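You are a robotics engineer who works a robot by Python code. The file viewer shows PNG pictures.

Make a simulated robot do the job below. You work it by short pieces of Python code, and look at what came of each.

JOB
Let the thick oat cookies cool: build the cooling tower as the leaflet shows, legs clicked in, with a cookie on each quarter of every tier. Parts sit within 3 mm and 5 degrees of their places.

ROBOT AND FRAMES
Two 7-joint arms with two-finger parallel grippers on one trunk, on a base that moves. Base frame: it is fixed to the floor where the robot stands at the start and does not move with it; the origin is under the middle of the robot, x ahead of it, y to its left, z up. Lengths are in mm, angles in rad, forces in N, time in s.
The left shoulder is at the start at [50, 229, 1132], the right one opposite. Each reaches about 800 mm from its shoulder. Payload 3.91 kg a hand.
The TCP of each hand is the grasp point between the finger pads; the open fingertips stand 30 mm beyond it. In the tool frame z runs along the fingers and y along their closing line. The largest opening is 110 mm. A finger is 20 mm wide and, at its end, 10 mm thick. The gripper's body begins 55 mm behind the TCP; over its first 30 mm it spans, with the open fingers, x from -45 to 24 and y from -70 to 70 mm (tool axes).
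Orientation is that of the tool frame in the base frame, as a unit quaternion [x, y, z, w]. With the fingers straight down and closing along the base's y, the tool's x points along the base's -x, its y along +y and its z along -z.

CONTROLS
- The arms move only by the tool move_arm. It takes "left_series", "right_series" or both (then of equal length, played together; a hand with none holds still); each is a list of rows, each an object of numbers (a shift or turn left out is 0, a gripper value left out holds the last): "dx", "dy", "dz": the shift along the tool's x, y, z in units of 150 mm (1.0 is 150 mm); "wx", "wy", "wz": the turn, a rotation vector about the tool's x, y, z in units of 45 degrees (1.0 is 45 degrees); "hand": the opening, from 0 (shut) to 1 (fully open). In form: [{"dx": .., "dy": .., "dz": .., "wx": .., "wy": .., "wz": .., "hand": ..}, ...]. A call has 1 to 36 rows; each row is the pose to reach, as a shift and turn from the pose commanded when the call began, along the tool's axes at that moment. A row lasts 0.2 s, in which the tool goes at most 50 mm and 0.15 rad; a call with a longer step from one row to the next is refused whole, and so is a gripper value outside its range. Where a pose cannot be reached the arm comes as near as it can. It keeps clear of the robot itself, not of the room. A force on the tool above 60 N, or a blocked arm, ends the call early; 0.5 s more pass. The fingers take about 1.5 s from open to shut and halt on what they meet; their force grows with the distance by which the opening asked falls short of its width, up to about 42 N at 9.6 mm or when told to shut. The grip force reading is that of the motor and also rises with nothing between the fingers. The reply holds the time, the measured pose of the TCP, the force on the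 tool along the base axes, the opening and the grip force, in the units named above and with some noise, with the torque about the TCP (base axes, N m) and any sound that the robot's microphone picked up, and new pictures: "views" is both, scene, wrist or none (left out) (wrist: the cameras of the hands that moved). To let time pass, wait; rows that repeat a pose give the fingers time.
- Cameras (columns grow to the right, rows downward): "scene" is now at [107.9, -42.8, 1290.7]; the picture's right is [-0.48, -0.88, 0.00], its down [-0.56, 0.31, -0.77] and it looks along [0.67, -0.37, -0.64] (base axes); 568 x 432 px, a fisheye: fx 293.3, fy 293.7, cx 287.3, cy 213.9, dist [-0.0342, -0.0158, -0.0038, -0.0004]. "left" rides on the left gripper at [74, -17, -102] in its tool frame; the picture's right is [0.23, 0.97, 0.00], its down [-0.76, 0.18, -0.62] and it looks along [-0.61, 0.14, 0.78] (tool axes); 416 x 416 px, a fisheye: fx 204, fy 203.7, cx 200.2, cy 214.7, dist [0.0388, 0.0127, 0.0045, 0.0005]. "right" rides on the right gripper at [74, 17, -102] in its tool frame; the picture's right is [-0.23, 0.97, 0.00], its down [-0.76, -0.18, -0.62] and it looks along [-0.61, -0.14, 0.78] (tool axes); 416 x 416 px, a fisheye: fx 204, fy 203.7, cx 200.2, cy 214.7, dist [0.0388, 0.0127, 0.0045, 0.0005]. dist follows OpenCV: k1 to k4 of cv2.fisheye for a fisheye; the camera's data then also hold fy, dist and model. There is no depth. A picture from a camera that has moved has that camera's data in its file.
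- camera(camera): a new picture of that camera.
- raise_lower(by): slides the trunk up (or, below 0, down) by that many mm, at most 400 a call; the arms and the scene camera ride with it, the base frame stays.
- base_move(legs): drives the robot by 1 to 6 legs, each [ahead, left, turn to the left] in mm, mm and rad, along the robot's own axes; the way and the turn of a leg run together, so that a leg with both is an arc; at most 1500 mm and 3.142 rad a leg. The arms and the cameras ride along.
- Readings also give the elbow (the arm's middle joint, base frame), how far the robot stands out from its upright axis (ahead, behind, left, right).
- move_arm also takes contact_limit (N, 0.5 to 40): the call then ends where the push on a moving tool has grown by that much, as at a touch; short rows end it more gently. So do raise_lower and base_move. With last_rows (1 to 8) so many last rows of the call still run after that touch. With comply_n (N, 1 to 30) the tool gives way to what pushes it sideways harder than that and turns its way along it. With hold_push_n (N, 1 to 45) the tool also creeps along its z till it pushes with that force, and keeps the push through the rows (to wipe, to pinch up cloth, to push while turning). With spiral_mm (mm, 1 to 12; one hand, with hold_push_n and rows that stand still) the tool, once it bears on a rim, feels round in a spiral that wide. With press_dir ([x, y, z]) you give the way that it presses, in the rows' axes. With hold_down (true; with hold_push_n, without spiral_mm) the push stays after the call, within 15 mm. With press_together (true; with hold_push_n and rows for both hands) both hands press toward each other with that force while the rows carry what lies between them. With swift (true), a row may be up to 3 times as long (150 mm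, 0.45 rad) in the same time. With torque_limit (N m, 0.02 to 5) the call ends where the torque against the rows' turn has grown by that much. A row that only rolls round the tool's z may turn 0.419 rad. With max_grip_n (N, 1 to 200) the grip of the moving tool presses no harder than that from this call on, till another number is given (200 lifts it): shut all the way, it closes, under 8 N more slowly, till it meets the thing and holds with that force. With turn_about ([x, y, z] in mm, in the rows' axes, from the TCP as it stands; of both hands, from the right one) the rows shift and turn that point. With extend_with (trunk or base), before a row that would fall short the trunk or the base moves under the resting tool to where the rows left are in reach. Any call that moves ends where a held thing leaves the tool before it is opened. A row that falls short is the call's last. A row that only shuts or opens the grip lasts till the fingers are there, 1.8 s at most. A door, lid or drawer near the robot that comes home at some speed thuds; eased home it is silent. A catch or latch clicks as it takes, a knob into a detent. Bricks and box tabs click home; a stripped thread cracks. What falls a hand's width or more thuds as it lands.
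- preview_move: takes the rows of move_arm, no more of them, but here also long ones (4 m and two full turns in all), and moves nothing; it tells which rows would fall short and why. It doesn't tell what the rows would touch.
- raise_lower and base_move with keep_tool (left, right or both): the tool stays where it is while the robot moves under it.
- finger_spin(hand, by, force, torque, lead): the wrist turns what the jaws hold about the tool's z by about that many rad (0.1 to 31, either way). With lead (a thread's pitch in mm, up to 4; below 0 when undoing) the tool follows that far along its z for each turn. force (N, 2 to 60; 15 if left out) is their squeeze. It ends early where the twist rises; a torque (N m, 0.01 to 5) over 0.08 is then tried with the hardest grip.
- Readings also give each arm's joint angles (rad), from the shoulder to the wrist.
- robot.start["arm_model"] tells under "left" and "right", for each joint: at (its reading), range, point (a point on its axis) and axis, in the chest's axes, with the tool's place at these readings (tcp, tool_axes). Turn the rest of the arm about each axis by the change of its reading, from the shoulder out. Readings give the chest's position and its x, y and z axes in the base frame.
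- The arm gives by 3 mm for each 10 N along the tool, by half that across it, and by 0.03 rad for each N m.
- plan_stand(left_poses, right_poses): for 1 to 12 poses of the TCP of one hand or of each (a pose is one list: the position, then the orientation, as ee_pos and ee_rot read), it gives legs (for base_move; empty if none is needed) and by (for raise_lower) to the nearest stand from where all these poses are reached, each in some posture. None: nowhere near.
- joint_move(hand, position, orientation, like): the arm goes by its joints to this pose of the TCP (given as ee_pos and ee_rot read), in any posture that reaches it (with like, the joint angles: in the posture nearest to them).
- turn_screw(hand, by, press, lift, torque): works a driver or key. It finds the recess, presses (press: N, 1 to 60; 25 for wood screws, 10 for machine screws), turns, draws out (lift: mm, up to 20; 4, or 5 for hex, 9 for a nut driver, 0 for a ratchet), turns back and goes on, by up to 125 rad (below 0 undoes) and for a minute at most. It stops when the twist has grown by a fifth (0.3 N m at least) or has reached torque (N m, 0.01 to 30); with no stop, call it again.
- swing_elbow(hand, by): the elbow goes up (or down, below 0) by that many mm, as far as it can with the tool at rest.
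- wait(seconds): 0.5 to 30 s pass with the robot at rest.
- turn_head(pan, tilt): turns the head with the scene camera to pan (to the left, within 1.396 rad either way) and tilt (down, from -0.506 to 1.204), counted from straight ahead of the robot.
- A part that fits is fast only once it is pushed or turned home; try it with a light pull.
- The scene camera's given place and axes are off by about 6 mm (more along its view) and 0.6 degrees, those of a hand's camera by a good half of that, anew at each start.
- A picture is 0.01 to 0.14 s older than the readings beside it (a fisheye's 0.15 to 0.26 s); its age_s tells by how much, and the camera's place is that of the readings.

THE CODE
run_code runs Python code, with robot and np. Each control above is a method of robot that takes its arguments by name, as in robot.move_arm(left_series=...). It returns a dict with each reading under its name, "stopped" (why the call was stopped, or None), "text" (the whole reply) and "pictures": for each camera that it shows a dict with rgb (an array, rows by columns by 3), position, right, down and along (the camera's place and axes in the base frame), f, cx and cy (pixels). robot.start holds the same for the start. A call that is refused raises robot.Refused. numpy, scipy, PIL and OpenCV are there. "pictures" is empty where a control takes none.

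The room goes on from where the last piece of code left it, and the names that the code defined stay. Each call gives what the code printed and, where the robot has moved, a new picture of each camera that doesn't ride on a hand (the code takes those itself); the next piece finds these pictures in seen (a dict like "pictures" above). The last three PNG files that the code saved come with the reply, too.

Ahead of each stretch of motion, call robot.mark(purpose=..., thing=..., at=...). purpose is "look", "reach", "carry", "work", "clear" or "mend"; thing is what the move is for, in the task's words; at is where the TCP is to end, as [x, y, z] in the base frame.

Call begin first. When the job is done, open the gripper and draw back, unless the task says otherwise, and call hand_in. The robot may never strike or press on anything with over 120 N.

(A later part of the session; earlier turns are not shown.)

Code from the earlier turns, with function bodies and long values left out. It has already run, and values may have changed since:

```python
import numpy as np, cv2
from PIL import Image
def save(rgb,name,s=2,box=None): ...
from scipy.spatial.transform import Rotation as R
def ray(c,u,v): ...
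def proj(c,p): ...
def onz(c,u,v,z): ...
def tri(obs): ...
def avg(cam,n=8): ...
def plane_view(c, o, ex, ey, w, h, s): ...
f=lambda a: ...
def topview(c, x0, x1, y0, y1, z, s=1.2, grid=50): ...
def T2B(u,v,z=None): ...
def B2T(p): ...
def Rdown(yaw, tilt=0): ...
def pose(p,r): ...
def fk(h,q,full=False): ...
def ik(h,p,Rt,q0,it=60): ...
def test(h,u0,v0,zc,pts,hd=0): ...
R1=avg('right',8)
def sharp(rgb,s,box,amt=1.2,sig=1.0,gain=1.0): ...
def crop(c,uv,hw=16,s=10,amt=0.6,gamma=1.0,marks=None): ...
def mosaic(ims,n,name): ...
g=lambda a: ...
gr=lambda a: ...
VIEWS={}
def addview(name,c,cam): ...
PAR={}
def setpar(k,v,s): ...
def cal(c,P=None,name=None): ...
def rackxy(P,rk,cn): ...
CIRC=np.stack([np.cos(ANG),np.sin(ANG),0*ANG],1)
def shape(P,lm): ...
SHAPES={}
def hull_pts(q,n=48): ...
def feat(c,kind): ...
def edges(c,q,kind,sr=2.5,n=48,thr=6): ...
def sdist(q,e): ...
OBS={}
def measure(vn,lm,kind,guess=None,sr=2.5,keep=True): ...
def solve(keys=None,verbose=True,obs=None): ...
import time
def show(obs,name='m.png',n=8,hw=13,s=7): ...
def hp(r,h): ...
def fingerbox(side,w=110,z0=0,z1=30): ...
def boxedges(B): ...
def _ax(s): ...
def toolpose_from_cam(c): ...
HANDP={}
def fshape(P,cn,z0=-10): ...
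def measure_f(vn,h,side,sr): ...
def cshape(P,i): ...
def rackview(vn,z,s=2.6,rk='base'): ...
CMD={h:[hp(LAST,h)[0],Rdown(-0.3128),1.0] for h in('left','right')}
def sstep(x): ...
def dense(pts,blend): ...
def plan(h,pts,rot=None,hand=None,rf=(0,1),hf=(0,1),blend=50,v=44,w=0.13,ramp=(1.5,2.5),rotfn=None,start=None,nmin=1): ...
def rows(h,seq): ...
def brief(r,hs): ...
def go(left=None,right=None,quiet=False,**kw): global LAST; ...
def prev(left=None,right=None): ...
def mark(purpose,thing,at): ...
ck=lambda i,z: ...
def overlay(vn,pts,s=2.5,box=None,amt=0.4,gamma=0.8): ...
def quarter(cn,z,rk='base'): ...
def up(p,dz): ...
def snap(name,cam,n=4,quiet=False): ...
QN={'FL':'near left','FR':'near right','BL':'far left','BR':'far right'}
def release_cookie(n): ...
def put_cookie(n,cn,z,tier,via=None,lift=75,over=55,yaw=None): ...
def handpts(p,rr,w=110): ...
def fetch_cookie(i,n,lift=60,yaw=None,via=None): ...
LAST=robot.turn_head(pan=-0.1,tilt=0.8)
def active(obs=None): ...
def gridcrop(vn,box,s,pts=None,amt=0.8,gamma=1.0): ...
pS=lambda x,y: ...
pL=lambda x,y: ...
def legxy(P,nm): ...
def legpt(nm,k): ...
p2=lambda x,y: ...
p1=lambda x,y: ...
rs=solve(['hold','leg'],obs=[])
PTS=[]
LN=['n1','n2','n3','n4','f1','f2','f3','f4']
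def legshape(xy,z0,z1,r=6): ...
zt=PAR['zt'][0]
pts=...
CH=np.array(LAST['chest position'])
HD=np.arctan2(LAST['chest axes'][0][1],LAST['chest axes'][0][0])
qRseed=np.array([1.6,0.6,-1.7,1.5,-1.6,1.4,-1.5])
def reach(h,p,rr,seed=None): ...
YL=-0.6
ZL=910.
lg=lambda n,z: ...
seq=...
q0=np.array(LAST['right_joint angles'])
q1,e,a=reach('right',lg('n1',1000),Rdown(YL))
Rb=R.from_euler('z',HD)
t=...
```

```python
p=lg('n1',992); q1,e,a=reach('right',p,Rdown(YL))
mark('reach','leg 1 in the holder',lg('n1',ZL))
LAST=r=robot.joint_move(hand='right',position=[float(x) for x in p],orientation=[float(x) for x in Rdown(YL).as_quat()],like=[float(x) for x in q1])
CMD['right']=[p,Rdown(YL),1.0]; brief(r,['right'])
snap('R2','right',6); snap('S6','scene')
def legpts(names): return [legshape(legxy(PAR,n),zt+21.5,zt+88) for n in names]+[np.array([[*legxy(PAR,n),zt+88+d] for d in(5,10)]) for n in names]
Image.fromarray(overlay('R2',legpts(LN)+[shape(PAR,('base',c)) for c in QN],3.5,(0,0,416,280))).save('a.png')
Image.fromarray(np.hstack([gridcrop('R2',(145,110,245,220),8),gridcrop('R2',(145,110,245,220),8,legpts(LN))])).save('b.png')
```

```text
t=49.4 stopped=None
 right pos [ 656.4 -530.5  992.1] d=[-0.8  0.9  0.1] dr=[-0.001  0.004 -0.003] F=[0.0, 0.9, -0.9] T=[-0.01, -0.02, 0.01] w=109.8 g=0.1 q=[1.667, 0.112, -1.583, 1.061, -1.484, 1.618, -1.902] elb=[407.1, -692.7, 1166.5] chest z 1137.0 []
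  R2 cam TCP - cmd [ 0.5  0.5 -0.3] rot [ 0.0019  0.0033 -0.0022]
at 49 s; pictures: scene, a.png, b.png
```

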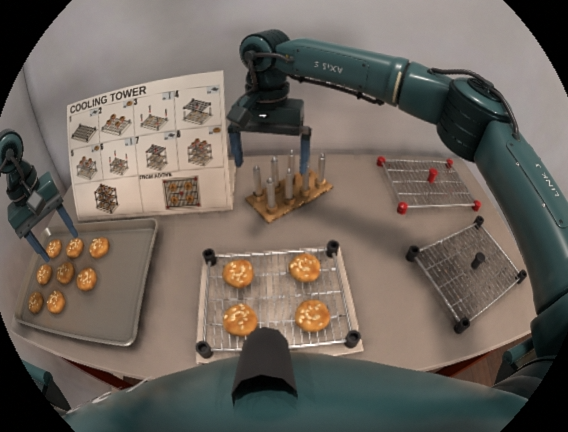

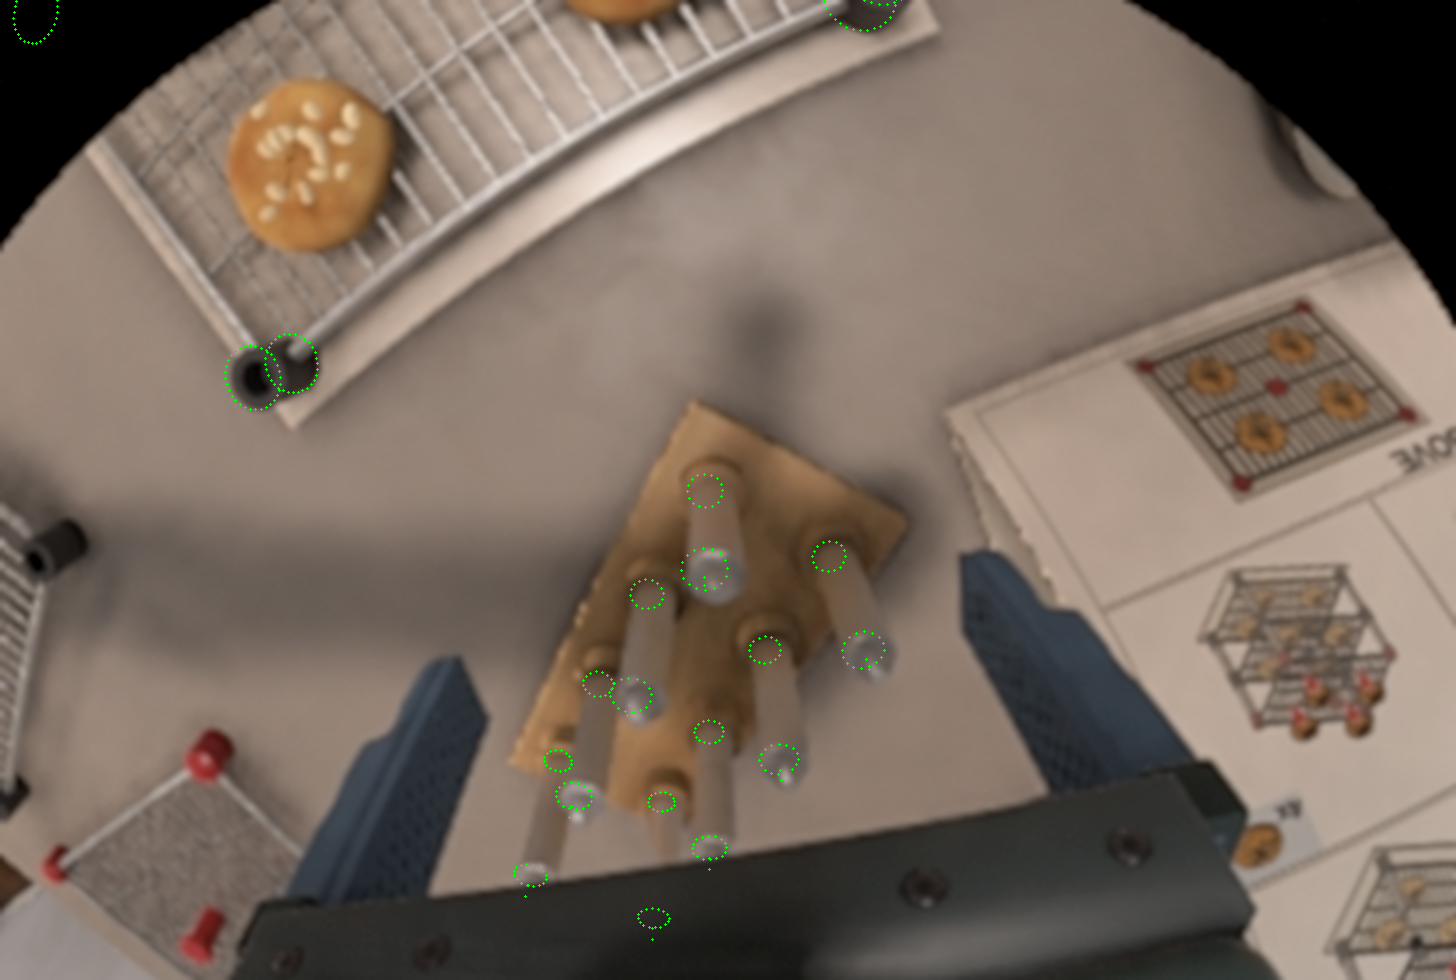

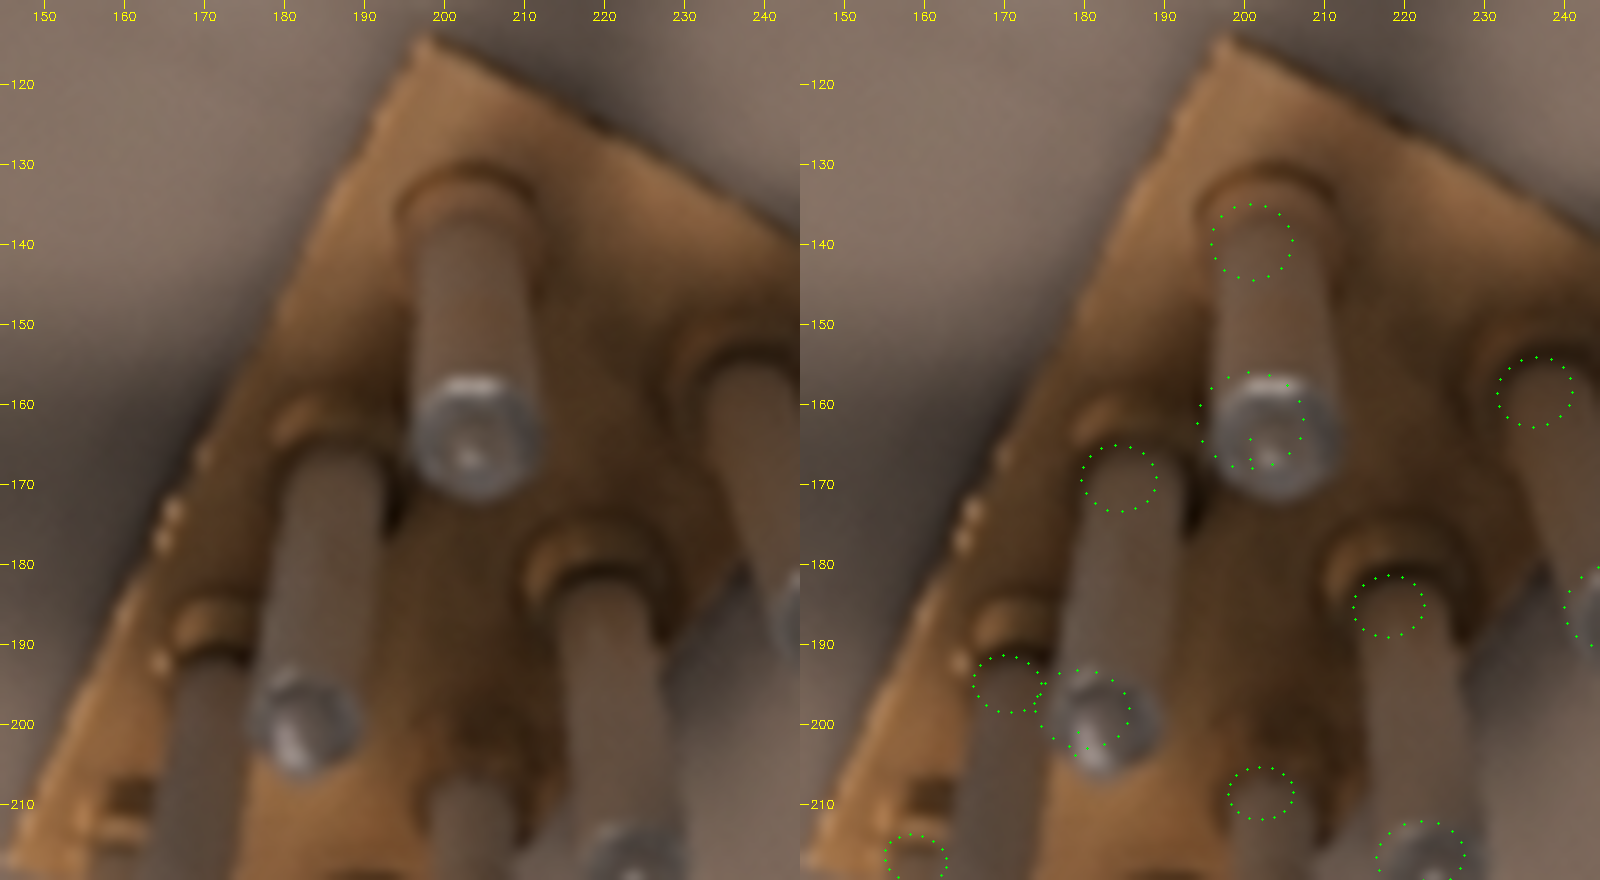

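```python
def fuse(c):
    if c['cam']!='scene' and 'read' in c and not c.get('fused'):
        p,_=toolpose_from_cam(c); c['position']=np.array(c['position'])+0.5*(np.array(c['read'][c['cam']+'_ee_pos'])-p); c['fused']=True
_snap=snap
def snap(name,cam,n=4,quiet=False):
    c=_snap(name,cam,n,quiet); fuse(c); return c
for c in VIEWS.values(): fuse(c)
# fingers seen by a hand's own camera don't depend on the pose reading
for vn in('L1','R1'):
    VIEWS[vn+'f']=VIEWS[vn]
    for o in [o for o in OBS if o[0]==vn and o[1][0]=='fing']: OBS[(vn+'f',o[1])]=OBS.pop(o)
for o in [o for o in OBS if o[0] in('L5',)]: OBS.pop(o)
HANDV={('S1','left'):'L1',('S2','left'):'L1',('S1','right'):'R1',('S5','right'):'R1',('S6','right'):'R2',('S5','left'):'L9'}
HW={'L9':67.5}
def truetool(vn,P=None):
    P=P or PAR; c=VIEWS[vn]; Q={'c_'+c['cam']:np.zeros(6),'v_'+vn:P['v_'+vn]}
    return toolpose_from_cam(cal(c,Q,vn))
def fshape(P,cn,z0=-10):
    vn,h,side=cn
    if (vn,h) in HANDV: p,rr=truetool(HANDV[vn,h],P); w=HW.get(HANDV[vn,h],110.)
    else: p,rr,w=HANDP[vn,h]
    hw,th,zt_,ch=P['fing']; sec=[(-hw,0),(hw,0),(-hw,th-ch),(hw,th-ch),(-hw+ch,th),(hw-ch,th)]
    return rr.apply(np.array([[x,side*(w/2+t),z] for x,t in sec for z in(z0,zt_)]))+p
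SHAPES['fing']=fshape
for k in('dh_left','dh_right'): PAR.pop(k,None)
for s in(-1,1): measure_f('S6','right',s,2.5)
for k in('base','mid','red'):
    for c in QN: measure('S6',(k,c),'red' if k=='red' else 'dark')
for lm in [('base','BR'),('mid','BL'),('red','FL'),('red','FR')]: measure('R2',lm,'red' if lm[0]=='red' else 'dark',sr=3)
pR=lambda x,y:np.array([145+(x+.5)/8-.5,110+(y+.5)/8-.5])
LP=[]
for nm_,xy in dict(n1=(258,397),n2=(426,316),n3=(585,243),n4=(727,185),f1=(131,290),f2=(292,220),f3=(447,148),f4=(589,90)).items(): LP.append(('S5',legpt(nm_,0),pS(*xy),0.5))
for nm_,xy in dict(n1=(268,630),n2=(426,541),n3=(582,467),n4=(714,398),f1=(151,508)).items(): LP.append(('S5',legpt(nm_,1),pS(*xy),0.6))
for nm_,xy in dict(n1=(1386,380),n2=(1226,425),n3=(1078,480),n4=(932,519),f1=(1457,533),f2=(1306,571)).items(): LP.append(('L1',legpt(nm_,0),pL(*xy),0.5))
for nm_,xy in dict(n1=(476,438),n2=(305,725)).items(): LP.append(('R2',legpt(nm_,0),pR(*xy),0.4))
for nm_,xy in dict(n1=(470,255),n2=(337,492),f1=(752,405),f2=(600,620)).items(): LP.append(('R2',legpt(nm_,1),pR(*xy),0.6))
q35=lambda x,y:np.array([(x+.5)/3.5-.5,(y+.5)/3.5-.5])
for nm_,xy in dict(f1=(870,655),f2=(782,762),n3=(580,799)).items(): LP.append(('R2',legpt(nm_,0),q35(*xy),0.5))
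PTS=list(LP)
def active(obs=None):
    vs={o[0] for o in (obs or OBS)}|{p[0] for p in PTS}
    return [k for k in PAR if not k.startswith('ck') and k!='cs' and (not k.startswith('v_') or k[2:] in vs)]
t0=time.time(); rs=solve(active()); print(time.time()-t0); print(np.round(np.array(rs[-len(PTS):]).T,1))
for k in active():
    if k.startswith('v_'): print(k,np.round(PAR[k][:3],1),np.round(PAR[k][3:],4))
p,rr=truetool('R2'); print('true TCP',p.round(1),'cmd',CMD['right'][0].round(1),'leg',legxy(PAR,'n1').round(1))
```

```text
c_scene [-3.2097, 4.5777, 3.6265, -0.0002, -0.0076, -0.0024] +- [0.4753, 0.5707, 0.5609, 0.0009, 0.0011, 0.001]
c_left [3.7652, 3.1441, -5.2609, 0.0, 0.0016, -0.0032] +- [0.2826, 0.3823, 0.4077, 0.0016, 0.0014, 0.0012]
c_right [-0.7539, 0.5108, -1.9629, -0.008, 0.0, -0.0053] +- [0.3053, 0.3824, 0.3719, 0.0017, 0.0016, 0.0013]
eb [-0.3, -0.32, -0.52] +- [0.05, 0.06, 0.06]
zt [836.83] +- [0.75]
ab [112.19, 88.15] +- [0.18, 0.15]
base [461.6903, -457.915, -0.3155] +- [0.4, 0.37, 0.0]
mid [344.1675, -842.9163, -0.0459] +- [0.56, 0.65, 0.0]
red [593.7685, -934.6249, -0.3594] +- [0.79, 0.81, 0.0]
sb [10.96, 7.26, 33.81] +- [0.08, 0.41, 0.42]
sm [11.12, -0.0, 26.1] +- [0.14, 0.05, 0.36]
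sr [10.77, -0.0, 19.27] +- [0.17, 0.05, 0.34]
fing [9.61, 10.64, 30.02, 1.54] +- [0.14, 0.19, 0.3, 0.35]
hold [699.57, -590.6, 0.25, 45.19, 49.84] +- [0.84, 0.65, 0.0, 0.24, 0.41]
leg [87.57, 21.84] +- [0.82, 1.05]
31.962344884872437
[[ 0.   0.1 -0.1  0.2  0.   0.4  0.3  0.4  0.3  0.1 -0.9 -0.4  0.   0.3
   0.  -0.4  0.3  0.4 -0.1 -0.1 -0.2  0.  -0.3 -0.4 -0.  -0.   0.8  0.4]
 [ 0.2  0.4  0.5 -0.3 -0.  -0.2  0.4  0.2 -0.7  0.1 -0.  -0.1  0.2  0.7
   0.8 -0.5 -0.3 -0.3 -0.1 -0.1 -0.3 -0.  -0.1 -0.1 -0.3  0.1  0.5  0.5]]
v_S1 [-0.4 -0.  -0.1] [-0.0002 -0.0002 -0.0005]
v_S2 [ 0.5  0.1 -0. ] [-0.0001  0.0002  0.0008]
v_L1 [ 1.  -1.  -0.5] [ 0.0001 -0.0002  0.0001]
v_R1 [ 0.3 -0.8  0.4] [-0.0006 -0.0005 -0.0001]
v_L4 [ 0.4  0.8 -1.7] [ 0.0002  0.001  -0.0005]
v_L6 [ 0.6  0.2 -0.7] [-0.0001  0.0002 -0.0003]
v_L7 [ 0.1  0.4 -0.5] [-0.0001  0.0002  0.0002]
v_L8 [-0.5 -0.6  0.2] [ 0.0002 -0.0003 -0.0002]
v_S5 [-0.1 -0.   0.5] [ 0.0001 -0.0002 -0.0004]
v_R2 [-1.  -1.1  0.5] [ 0.0005 -0.      0.0002]
v_S6 [-0.1 -0.1 -0. ] [0.0002 0.0001 0.    ]
true TCP [ 655.9 -530.9  990.8] cmd [ 657.2 -531.4  992. ] leg [ 658.8 -531. ]
at 49 s; pictures: none, as the robot has not moved
```

```python
CMD['right'][0]=CMD['right'][0]+np.array([-1.0,0.4,-0.6])
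r=go(right=plan('right',[lg('n1',ZL)],hand=28/110,hf=(0,.8),v=18,ramp=(1,2)))
snap('R3','right',6); snap('S7','scene')
def toolpts(vn,B):
    p,rr=truetool(vn); return rr.apply(np.array(B,float))+p
def toolcyl(vn,x,y,zs,r=7): return toolpts(vn,np.vstack([CIRC*r+[x,y,z] for z in zs]))
a=gridcrop('R3',(150,130,250,250),8,gamma=0.7); b=gridcrop('R3',(150,130,250,250),8,[toolcyl('R3',0,0,[ZL-zt-21.5,ZL-zt-87.5])],gamma=0.7)
Image.fromarray(np.hstack([a,b])).save('a.png')
```

```text
t=51.1 stopped=None
 right pos [ 660.1 -532.   910.7] d=[ 1.3 -1.   0.7] dr=[ 0.001  0.004 -0.003] F=[0.0, 0.4, 0.0] T=[0.0, -0.03, -0.02] w=28.3 g=0.1 q=[1.538, 0.105, -1.642, 1.045, -1.559, 1.491, -1.911] elb=[408.1, -693.5, 1126.7] chest z 1136.9 ["right joints allow a turn about the tool's z of: [4.887, -1.047]"]
  R3 cam TCP - cmd [ 1.6 -0.3  1.5] rot [ 0.0033  0.0025 -0.0027]
at 51 s; pictures: scene, a.png
```

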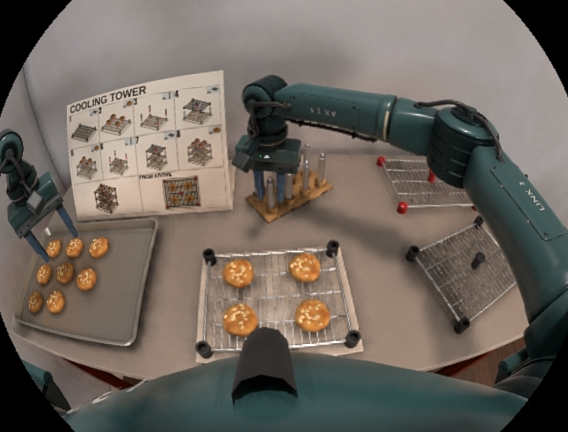

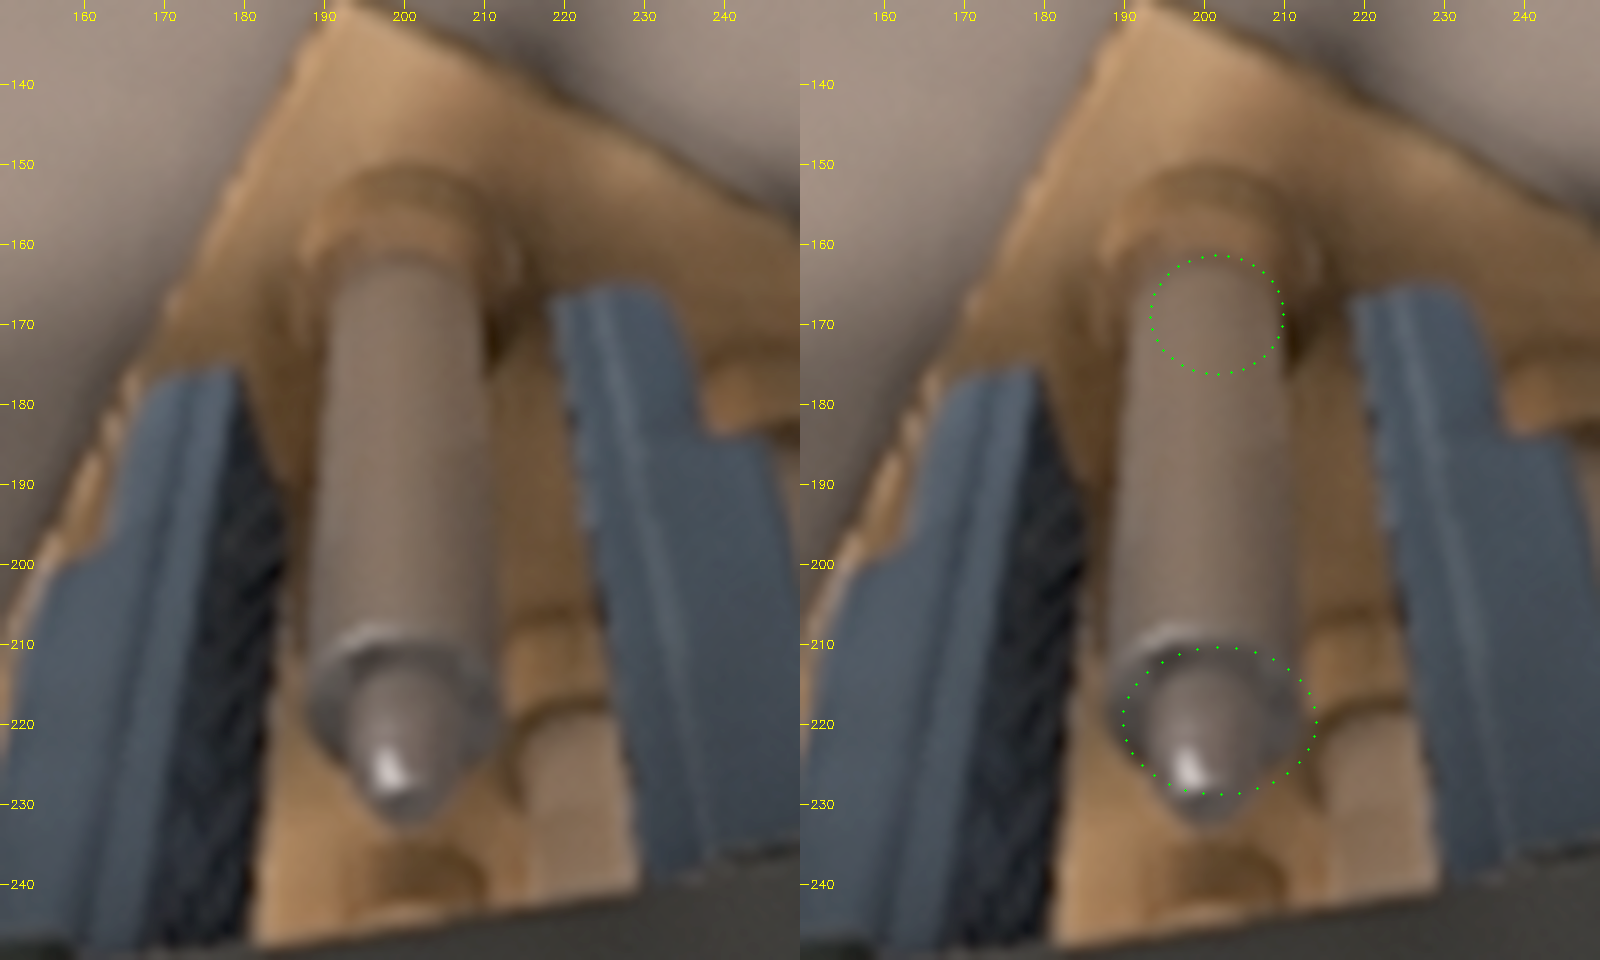

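```python
print(proj(cal(VIEWS['R3'],name='R3'),toolpts('R3',[[10,-14.15,30],[10,14.15,30]])))
p=CMD['right'][0]+CMD['right'][1].apply([0.3,-0.8,0])
r=go(right=[[p,CMD['right'][1],24/110],[p,CMD['right'][1],0.0]],max_grip_n=200)
snap('R4','right',6)
a=gridcrop('R4',(150,130,250,250),8,gamma=0.7); b=gridcrop('R4',(150,130,250,250),8,[toolcyl('R4',0,0,[ZL-zt-21.5,ZL-zt-87.5])],gamma=0.7)
Image.fromarray(np.hstack([a,b])).save('a.png')
def sock(cn,z,rk='base'): return np.array([*rackxy(PAR,rk,cn),z])
for cn in QN:
    for y in(-0.6,-1.0,-1.4):
        s=sock(cn,930); seq=plan('right',[up(CMD['right'][0],105),up(s,85),s],Rdown(y),rf=(.2,.8))
        print(cn,y,len(seq),prev(right=seq),reach('right',s,Rdown(y))[0].round(2))
```

```text
[[180.03168017 174.1623396 ]
 [217.86399014 166.46716934]]
t=52.1 stopped=None
 right pos [ 659.3 -532.   909.9] d=[ 1.2 -0.5 -0.1] dr=[ 0.001  0.004 -0.003] F=[-0.2, 0.5, 0.2] T=[0.02, 0.0, 0.0] w=13.6 g=41.8 q=[1.538, 0.108, -1.644, 1.052, -1.559, 1.491, -1.908] elb=[407.5, -692.0, 1126.8] chest z 1136.9 ["right joints allow a turn about the tool's z of: [4.887, -1.047]"]
  R4 cam TCP - cmd [1.  0.8 0.5] rot [ 0.0026  0.0026 -0.0016]
FL -0.6 13 every row is in reach [ 1.61 -0.12 -1.64  1.87 -1.55  1.49 -0.87]
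FL -1.0 13 every row is in reach [ 1.61 -0.12 -1.63  1.87 -1.55  1.49 -0.47]
FL -1.4 14 every row is in reach [ 1.61 -0.12 -1.63  1.87 -1.55  1.5  -0.07]
FR -0.6 13 every row is in reach [ 1.64  0.68 -1.69  2.48 -1.59  1.48 -1.05]
FR -1.0 13 every row is in reach [ 1.64  0.68 -1.69  2.48 -1.59  1.48 -0.65]
FR -1.4 14 every row is in reach [ 1.63  0.68 -1.68  2.48 -1.59  1.49 -0.25]
BL -0.6 10 every row is in reach [ 1.6  -0.09 -1.65  1.31 -1.52  1.5  -1.46]
BL -1.0 10 every row is in reach [ 1.6  -0.09 -1.65  1.31 -1.52  1.5  -1.06]
BL -1.4 12 every row is in reach [ 1.6  -0.09 -1.65  1.31 -1.52  1.5  -0.66]
BR -0.6 10 every row is in reach [ 1.64  0.62 -1.69  1.87 -1.54  1.48 -1.61]
BR -1.0 10 every row is in reach [ 1.64  0.62 -1.69  1.87 -1.54  1.48 -1.21]
BR -1.4 12 every row is in reach [ 1.63  0.62 -1.69  1.87 -1.54  1.48 -0.81]
at 52 s; pictures: scene, a.png
```

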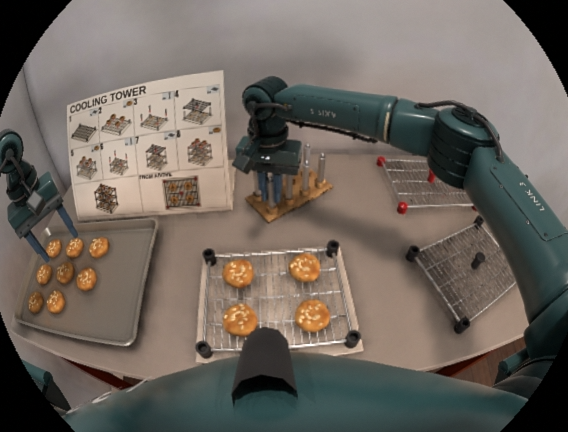

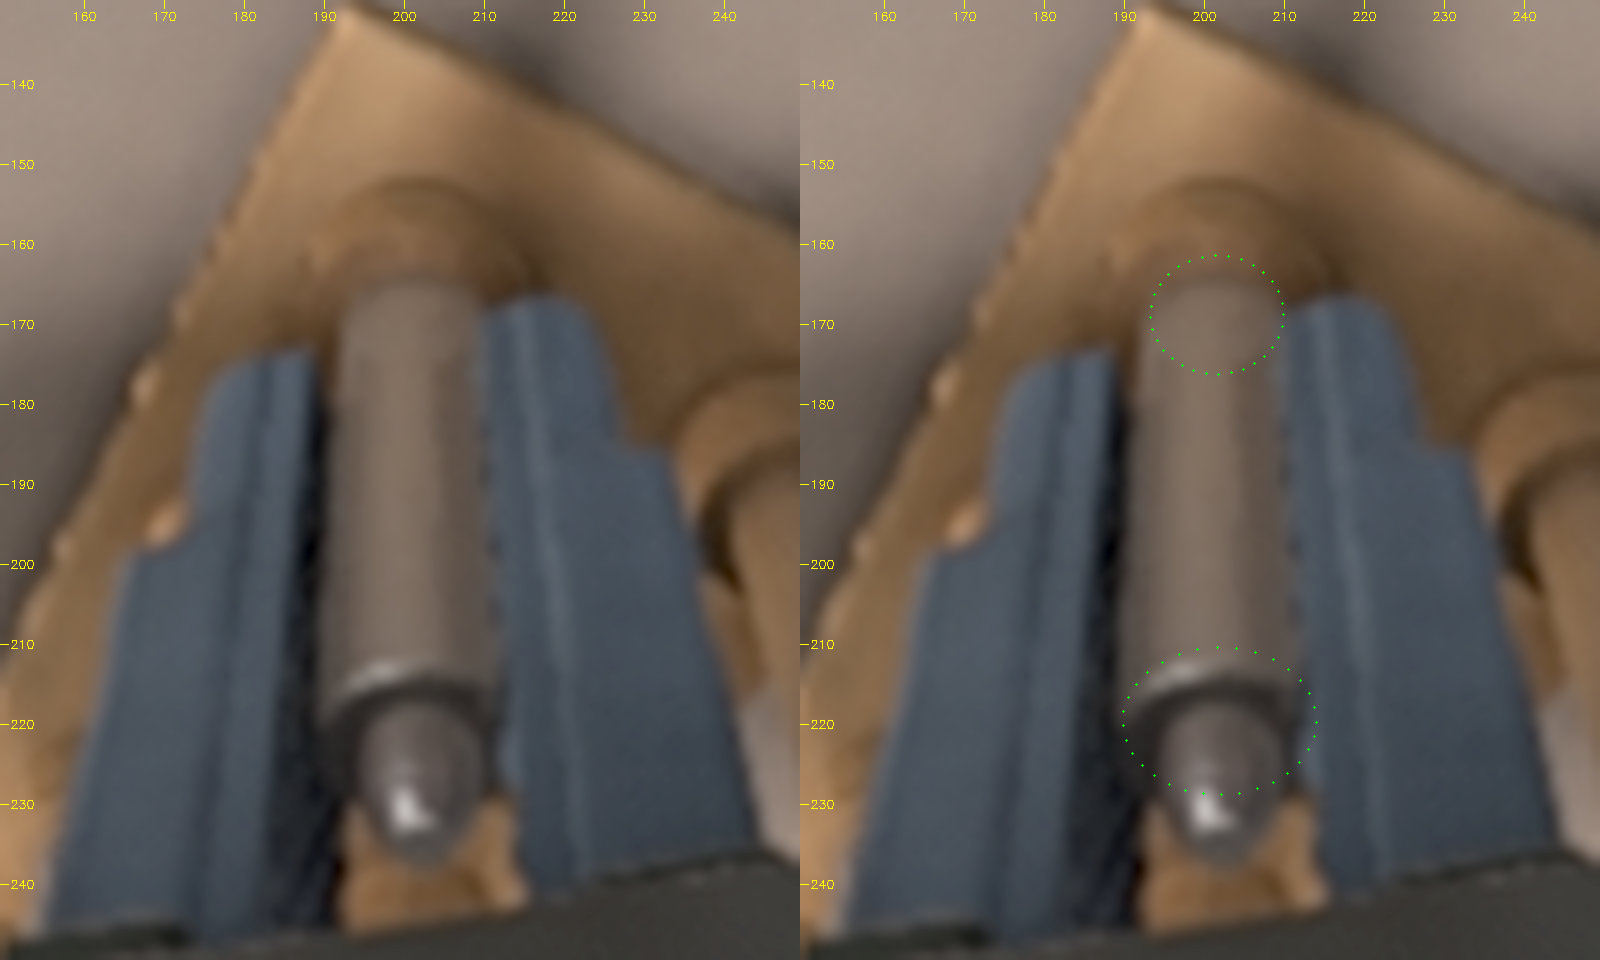

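```python
CMD['right'][0]=CMD['right'][0]+np.array([1.0,-0.2,0.3])
s=sock('BL',952)
mark('carry','leg 1 to the far left socket of the bottom tier',sock('BL',926))
seq=plan('right',[up(CMD['right'][0],80),up(s,38),s],blend=35,ramp=(3,4))
print(len(seq),np.round([x[0] for x in seq]).tolist()); t=prev(right=seq); assert t.startswith('every row'),t
r=go(right=seq)
snap('R5','right',6); snap('S8','scene',8)
a=gridcrop('R5',(150,130,250,250),8,gamma=0.7); b=gridcrop('R5',(150,130,250,250),8,[shape(PAR,('base','BL'))],gamma=0.7)
Image.fromarray(np.hstack([a,b])).save('a.png')
Image.fromarray(gridcrop('S8',(170,190,250,275),11,gamma=0.8)).save('b.png')
```

```text
10 [[659.0, -532.0, 917.0], [659.0, -532.0, 937.0], [658.0, -530.0, 971.0], [643.0, -501.0, 990.0], [624.0, -464.0, 990.0], [606.0, -428.0, 990.0], [590.0, -397.0, 988.0], [581.0, -380.0, 972.0], [580.0, -379.0, 957.0], [580.0, -379.0, 952.0]]
t=54.5 stopped=None
 right pos [ 579.2 -379.   951.7] d=[-1.1 -0.4 -0.3] dr=[ 0.001  0.004 -0.003] F=[0.3, -0.4, -0.3] T=[0.01, -0.02, -0.02] w=13.6 g=41.9 q=[1.614, -0.086, -1.607, 1.311, -1.515, 1.543, -1.459] elb=[421.7, -635.1, 1149.4] chest z 1136.9 ["right joints allow a turn about the tool's z of: [4.538, -1.396]"]
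  R5 cam TCP - cmd [0.5 0.2 0.3] rot [ 0.0026  0.0028 -0.0009]
at 55 s; pictures: scene, a.png, b.png
```

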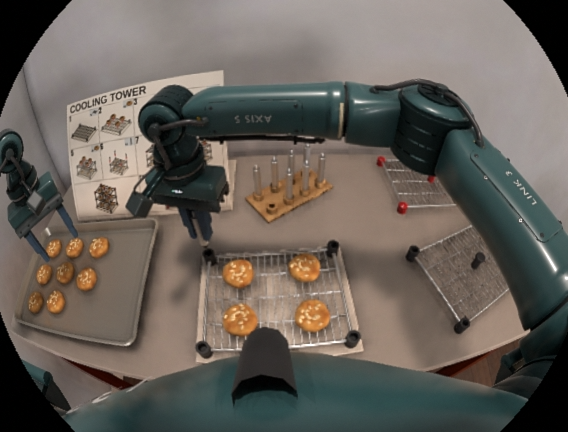

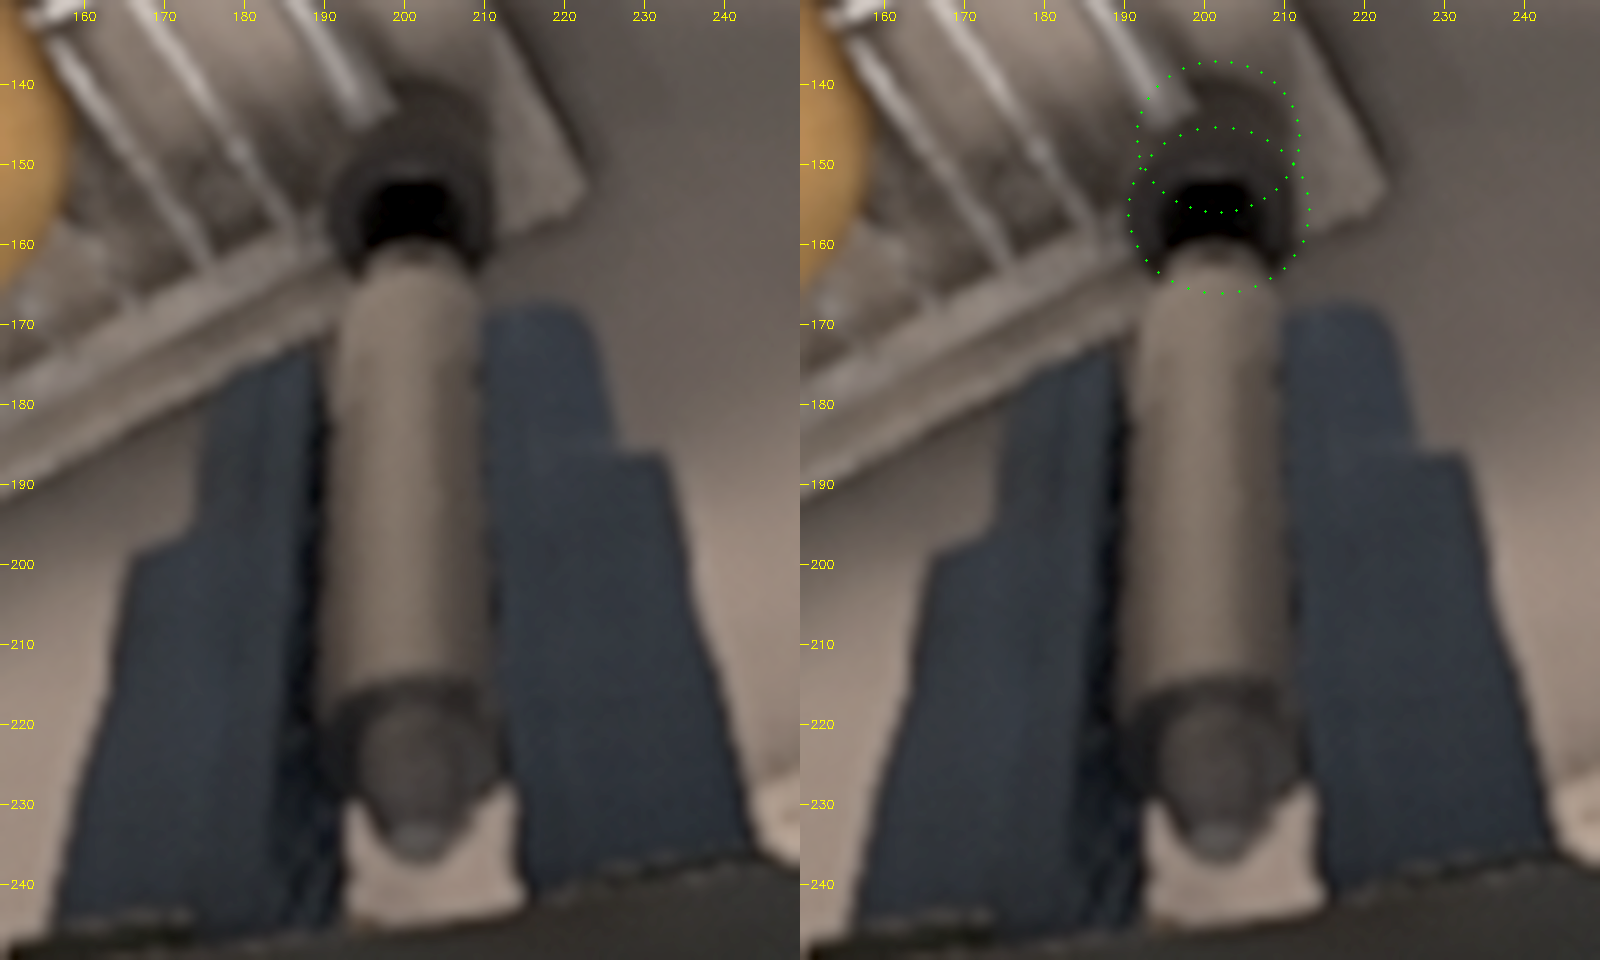

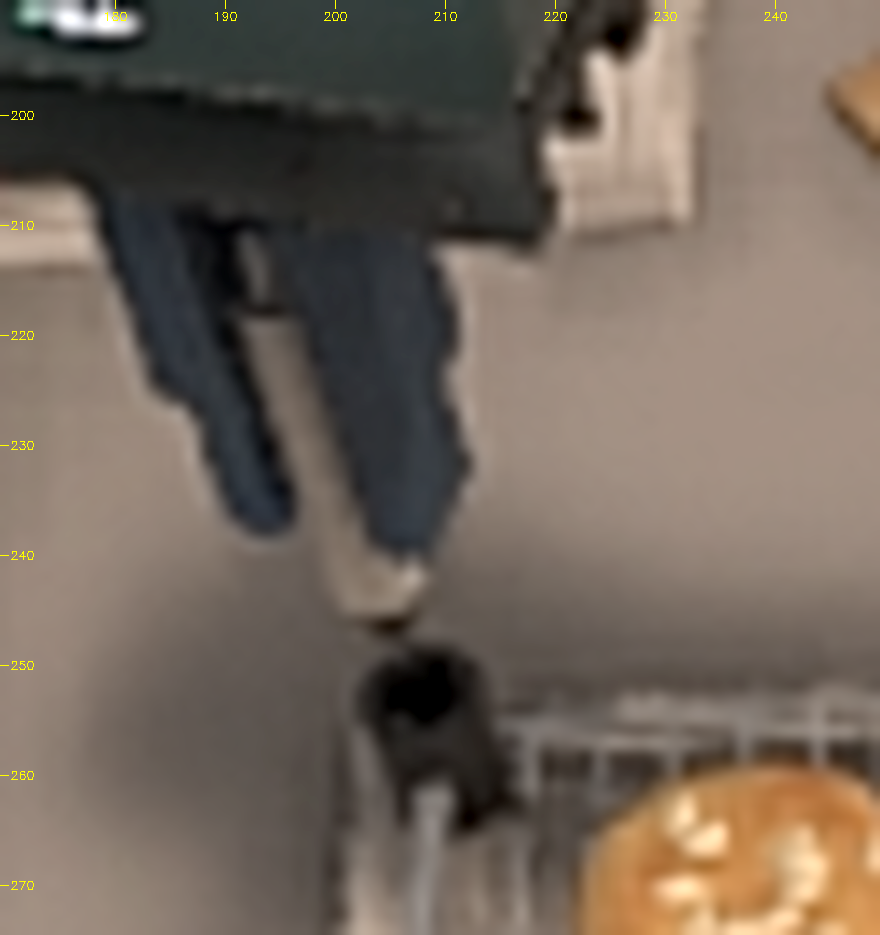

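```python
def fitview(vn,lms,sr=3,extra=()):
    global PTS
    ob=[]
    for lm in lms:
        if measure(vn,lm,'red' if lm[0]=='red' else 'dark',sr=sr) is not None: ob.append((vn,lm))
    keep=PTS; PTS=list(extra); rs=solve(['v_'+vn],verbose=False,obs=ob); PTS=keep
    print(vn,'v',PAR['v_'+vn].round(4),[round(float(np.median(np.abs(x))),2) for x in rs])
    return ob
fitview('S8',[('base',c) for c in('FL','FR','BR')]+[('red','FL'),('mid','BL')])
Image.fromarray(overlay('R5',[shape(PAR,('base',c)) for c in QN],3.5,(0,0,416,280),gamma=0.6)).save('c.png')
def totool(vn,p):
    t,rr=truetool(vn); return rr.inv().apply(np.array(p)-t)
def tool_at(vn,u,v,z=None,y=None):
    c=cal(VIEWS[vn],name=vn); t,rr=truetool(vn); o=rr.inv().apply(c['position']-t); d=rr.inv().apply(ray(c,u,v))
    return o+d*((z-o[2])/d[2] if z is not None else (y-o[1])/d[1])
ZS=zt+PAR['sb'][2]
ob=fitview('R5',[('base','BL')],extra=[('R5',lambda P:sock('BL',ZS),np.array([201.0,157.6]),0.4)])
P_,e=tri([(cal(VIEWS['R5'],name='R5'),201.2,169.9),(cal(VIEWS['S8'],name='S8'),204,242.3)]); print('lower shoulder',P_.round(1),e,totool('R5',P_).round(1),'socket',sock('BL',ZS).round(1),totool('R5',sock('BL',ZS)).round(1))
print('top shoulder in tool',tool_at('R5',201.2,223.6,-14.4).round(1),'low',tool_at('R5',201.2,169.9,53).round(1))
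def legmodel(xt,xb,y=0,zs=-14.4,zl=53,sp=12,rs=6):
    X=lambda z:xt+(xb-xt)*(z-zs)/(zl-zs)
    return np.vstack([CIRC*r+[X(z),y,z] for z,r in[(zs,7),(zl,7),(zl+sp,rs)]])
B=toolpts('R5',legmodel(-2.2,-1.2,-0.4))
a=gridcrop('R5',(175,130,230,245),8,[B,CIRC*6.5+sock('BL',ZS),CIRC*11+sock('BL',ZS)],gamma=0.6); b=gridcrop('S8',(180,200,226,265),14,[B,shape(PAR,('base','BL'))],gamma=0.7)
Image.fromarray(np.hstack([a[:910],b])).save('a.png')
```

```text
S8 v [ 1.000e-03 -8.370e-02  1.049e-01  1.000e-04  3.000e-04  3.000e-04] [0.08, 0.08, 0.18, 0.17, 0.14]
R5 v [ 6.5660e-01 -1.1352e+00 -6.7100e-02  5.0000e-04  3.0000e-04  1.0000e-04] [0.18, 0.25]
lower shoulder [ 579.7 -377.9  901.3] [array([-0.1,  0.5]), array([-0.1,  0.2])] [-0.3 -0.5 50. ] socket [ 580.3 -378.6  870.5] [-1.3 -0.8 80.8]
top shoulder in tool [ -2.4  -1.  -14.4] low [-1.3 -0.7 53. ]
at 55 s; pictures: c.png, a.png
```

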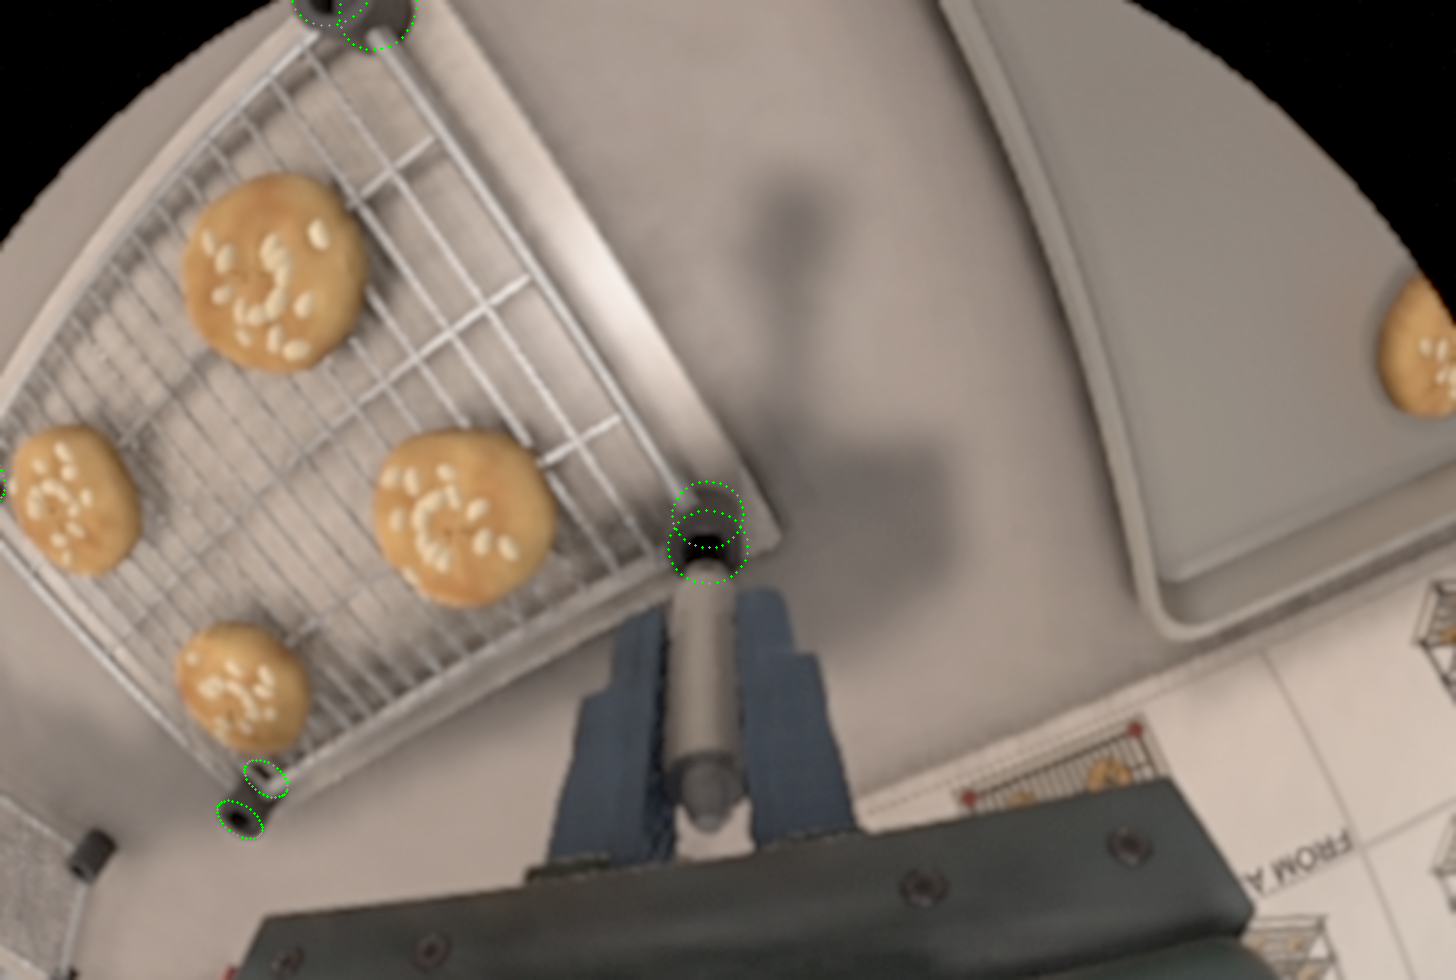

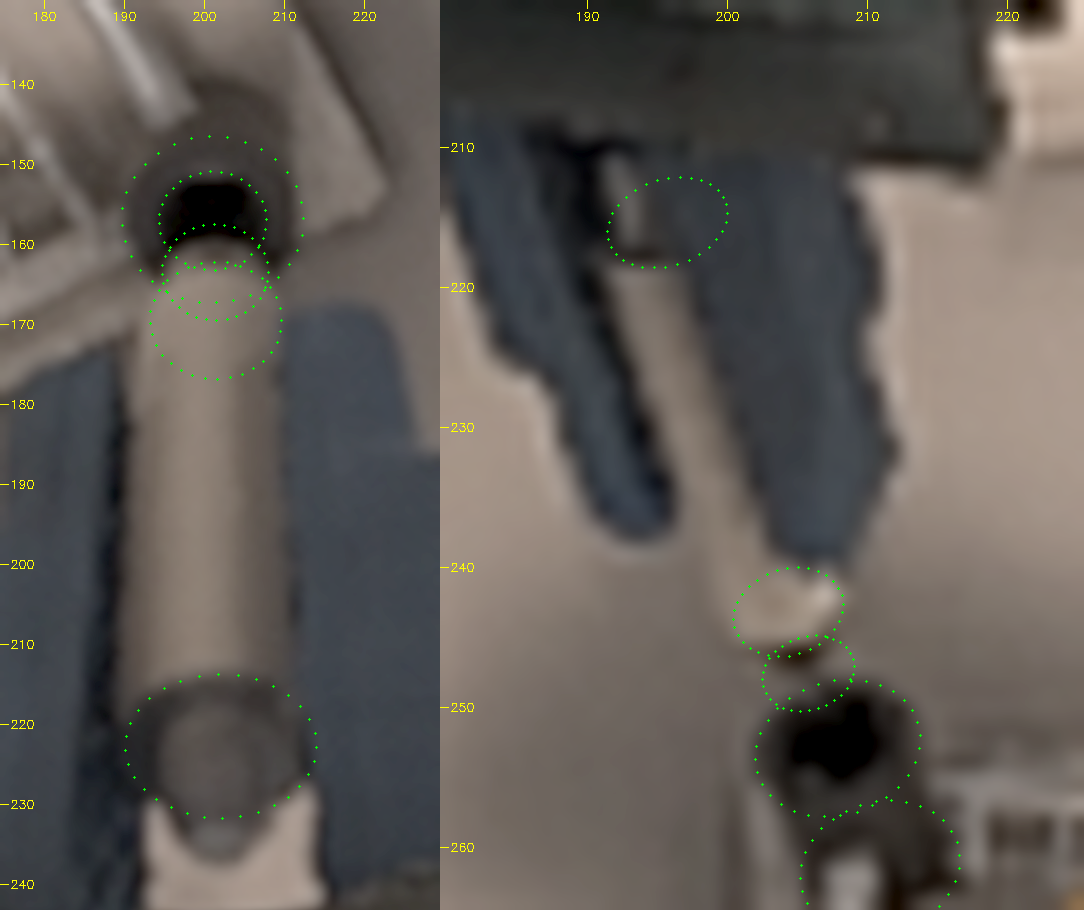

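```python
p=CMD['right'][0]+CMD['right'][1].apply([-0.5,-0.2,0]); p[2]=918
mark('work','leg 1 into its socket',[p[0],p[1],922])
p0=CMD['right'][0].copy()
seq=[[np.array([p[0],p[1],z]),CMD['right'][1],0.0] for z in np.arange(947,917,-4.0)]
r=go(right=seq,contact_limit=4)
snap('R6','right',6); snap('S9','scene',8)
a=gridcrop('R6',(175,130,230,245),8,gamma=0.6); b=gridcrop('S9',(180,210,226,275),14,[shape(PAR,('base','BL'))],gamma=0.7)
Image.fromarray(np.hstack([a[:910],b])).save('a.png')
```

```text
t=56.5 stopped=stopped in row 7 (right hand): the force on the tool changed by as much as was asked; the commanded pose now lies on the row's line, as far along as the tool got
 right pos [ 580.9 -378.7  931.6] d=[ 0.3  0.4 12.6] dr=[-0.001  0.004 -0.003] F=[-1.1, -1.6, -0.6] T=[0.0, 0.07, -0.01] w=13.6 g=42.4 q=[1.58, -0.086, -1.635, 1.309, -1.541, 1.511, -1.459] elb=[424.9, -634.3, 1139.7] chest z 1136.9 ["right joints allow a turn about the tool's z of: [4.363, -1.396]", "stopped in row 7 (right hand): the force on the tool changed by as much as was asked; the commanded pose now lies on the row's line, as far along as the tool got"]
  R6 cam TCP - cmd [-0.  -1.1 -1.2] rot [ 0.0027  0.0059 -0.002 ]
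at 56 s; pictures: scene, a.png
```

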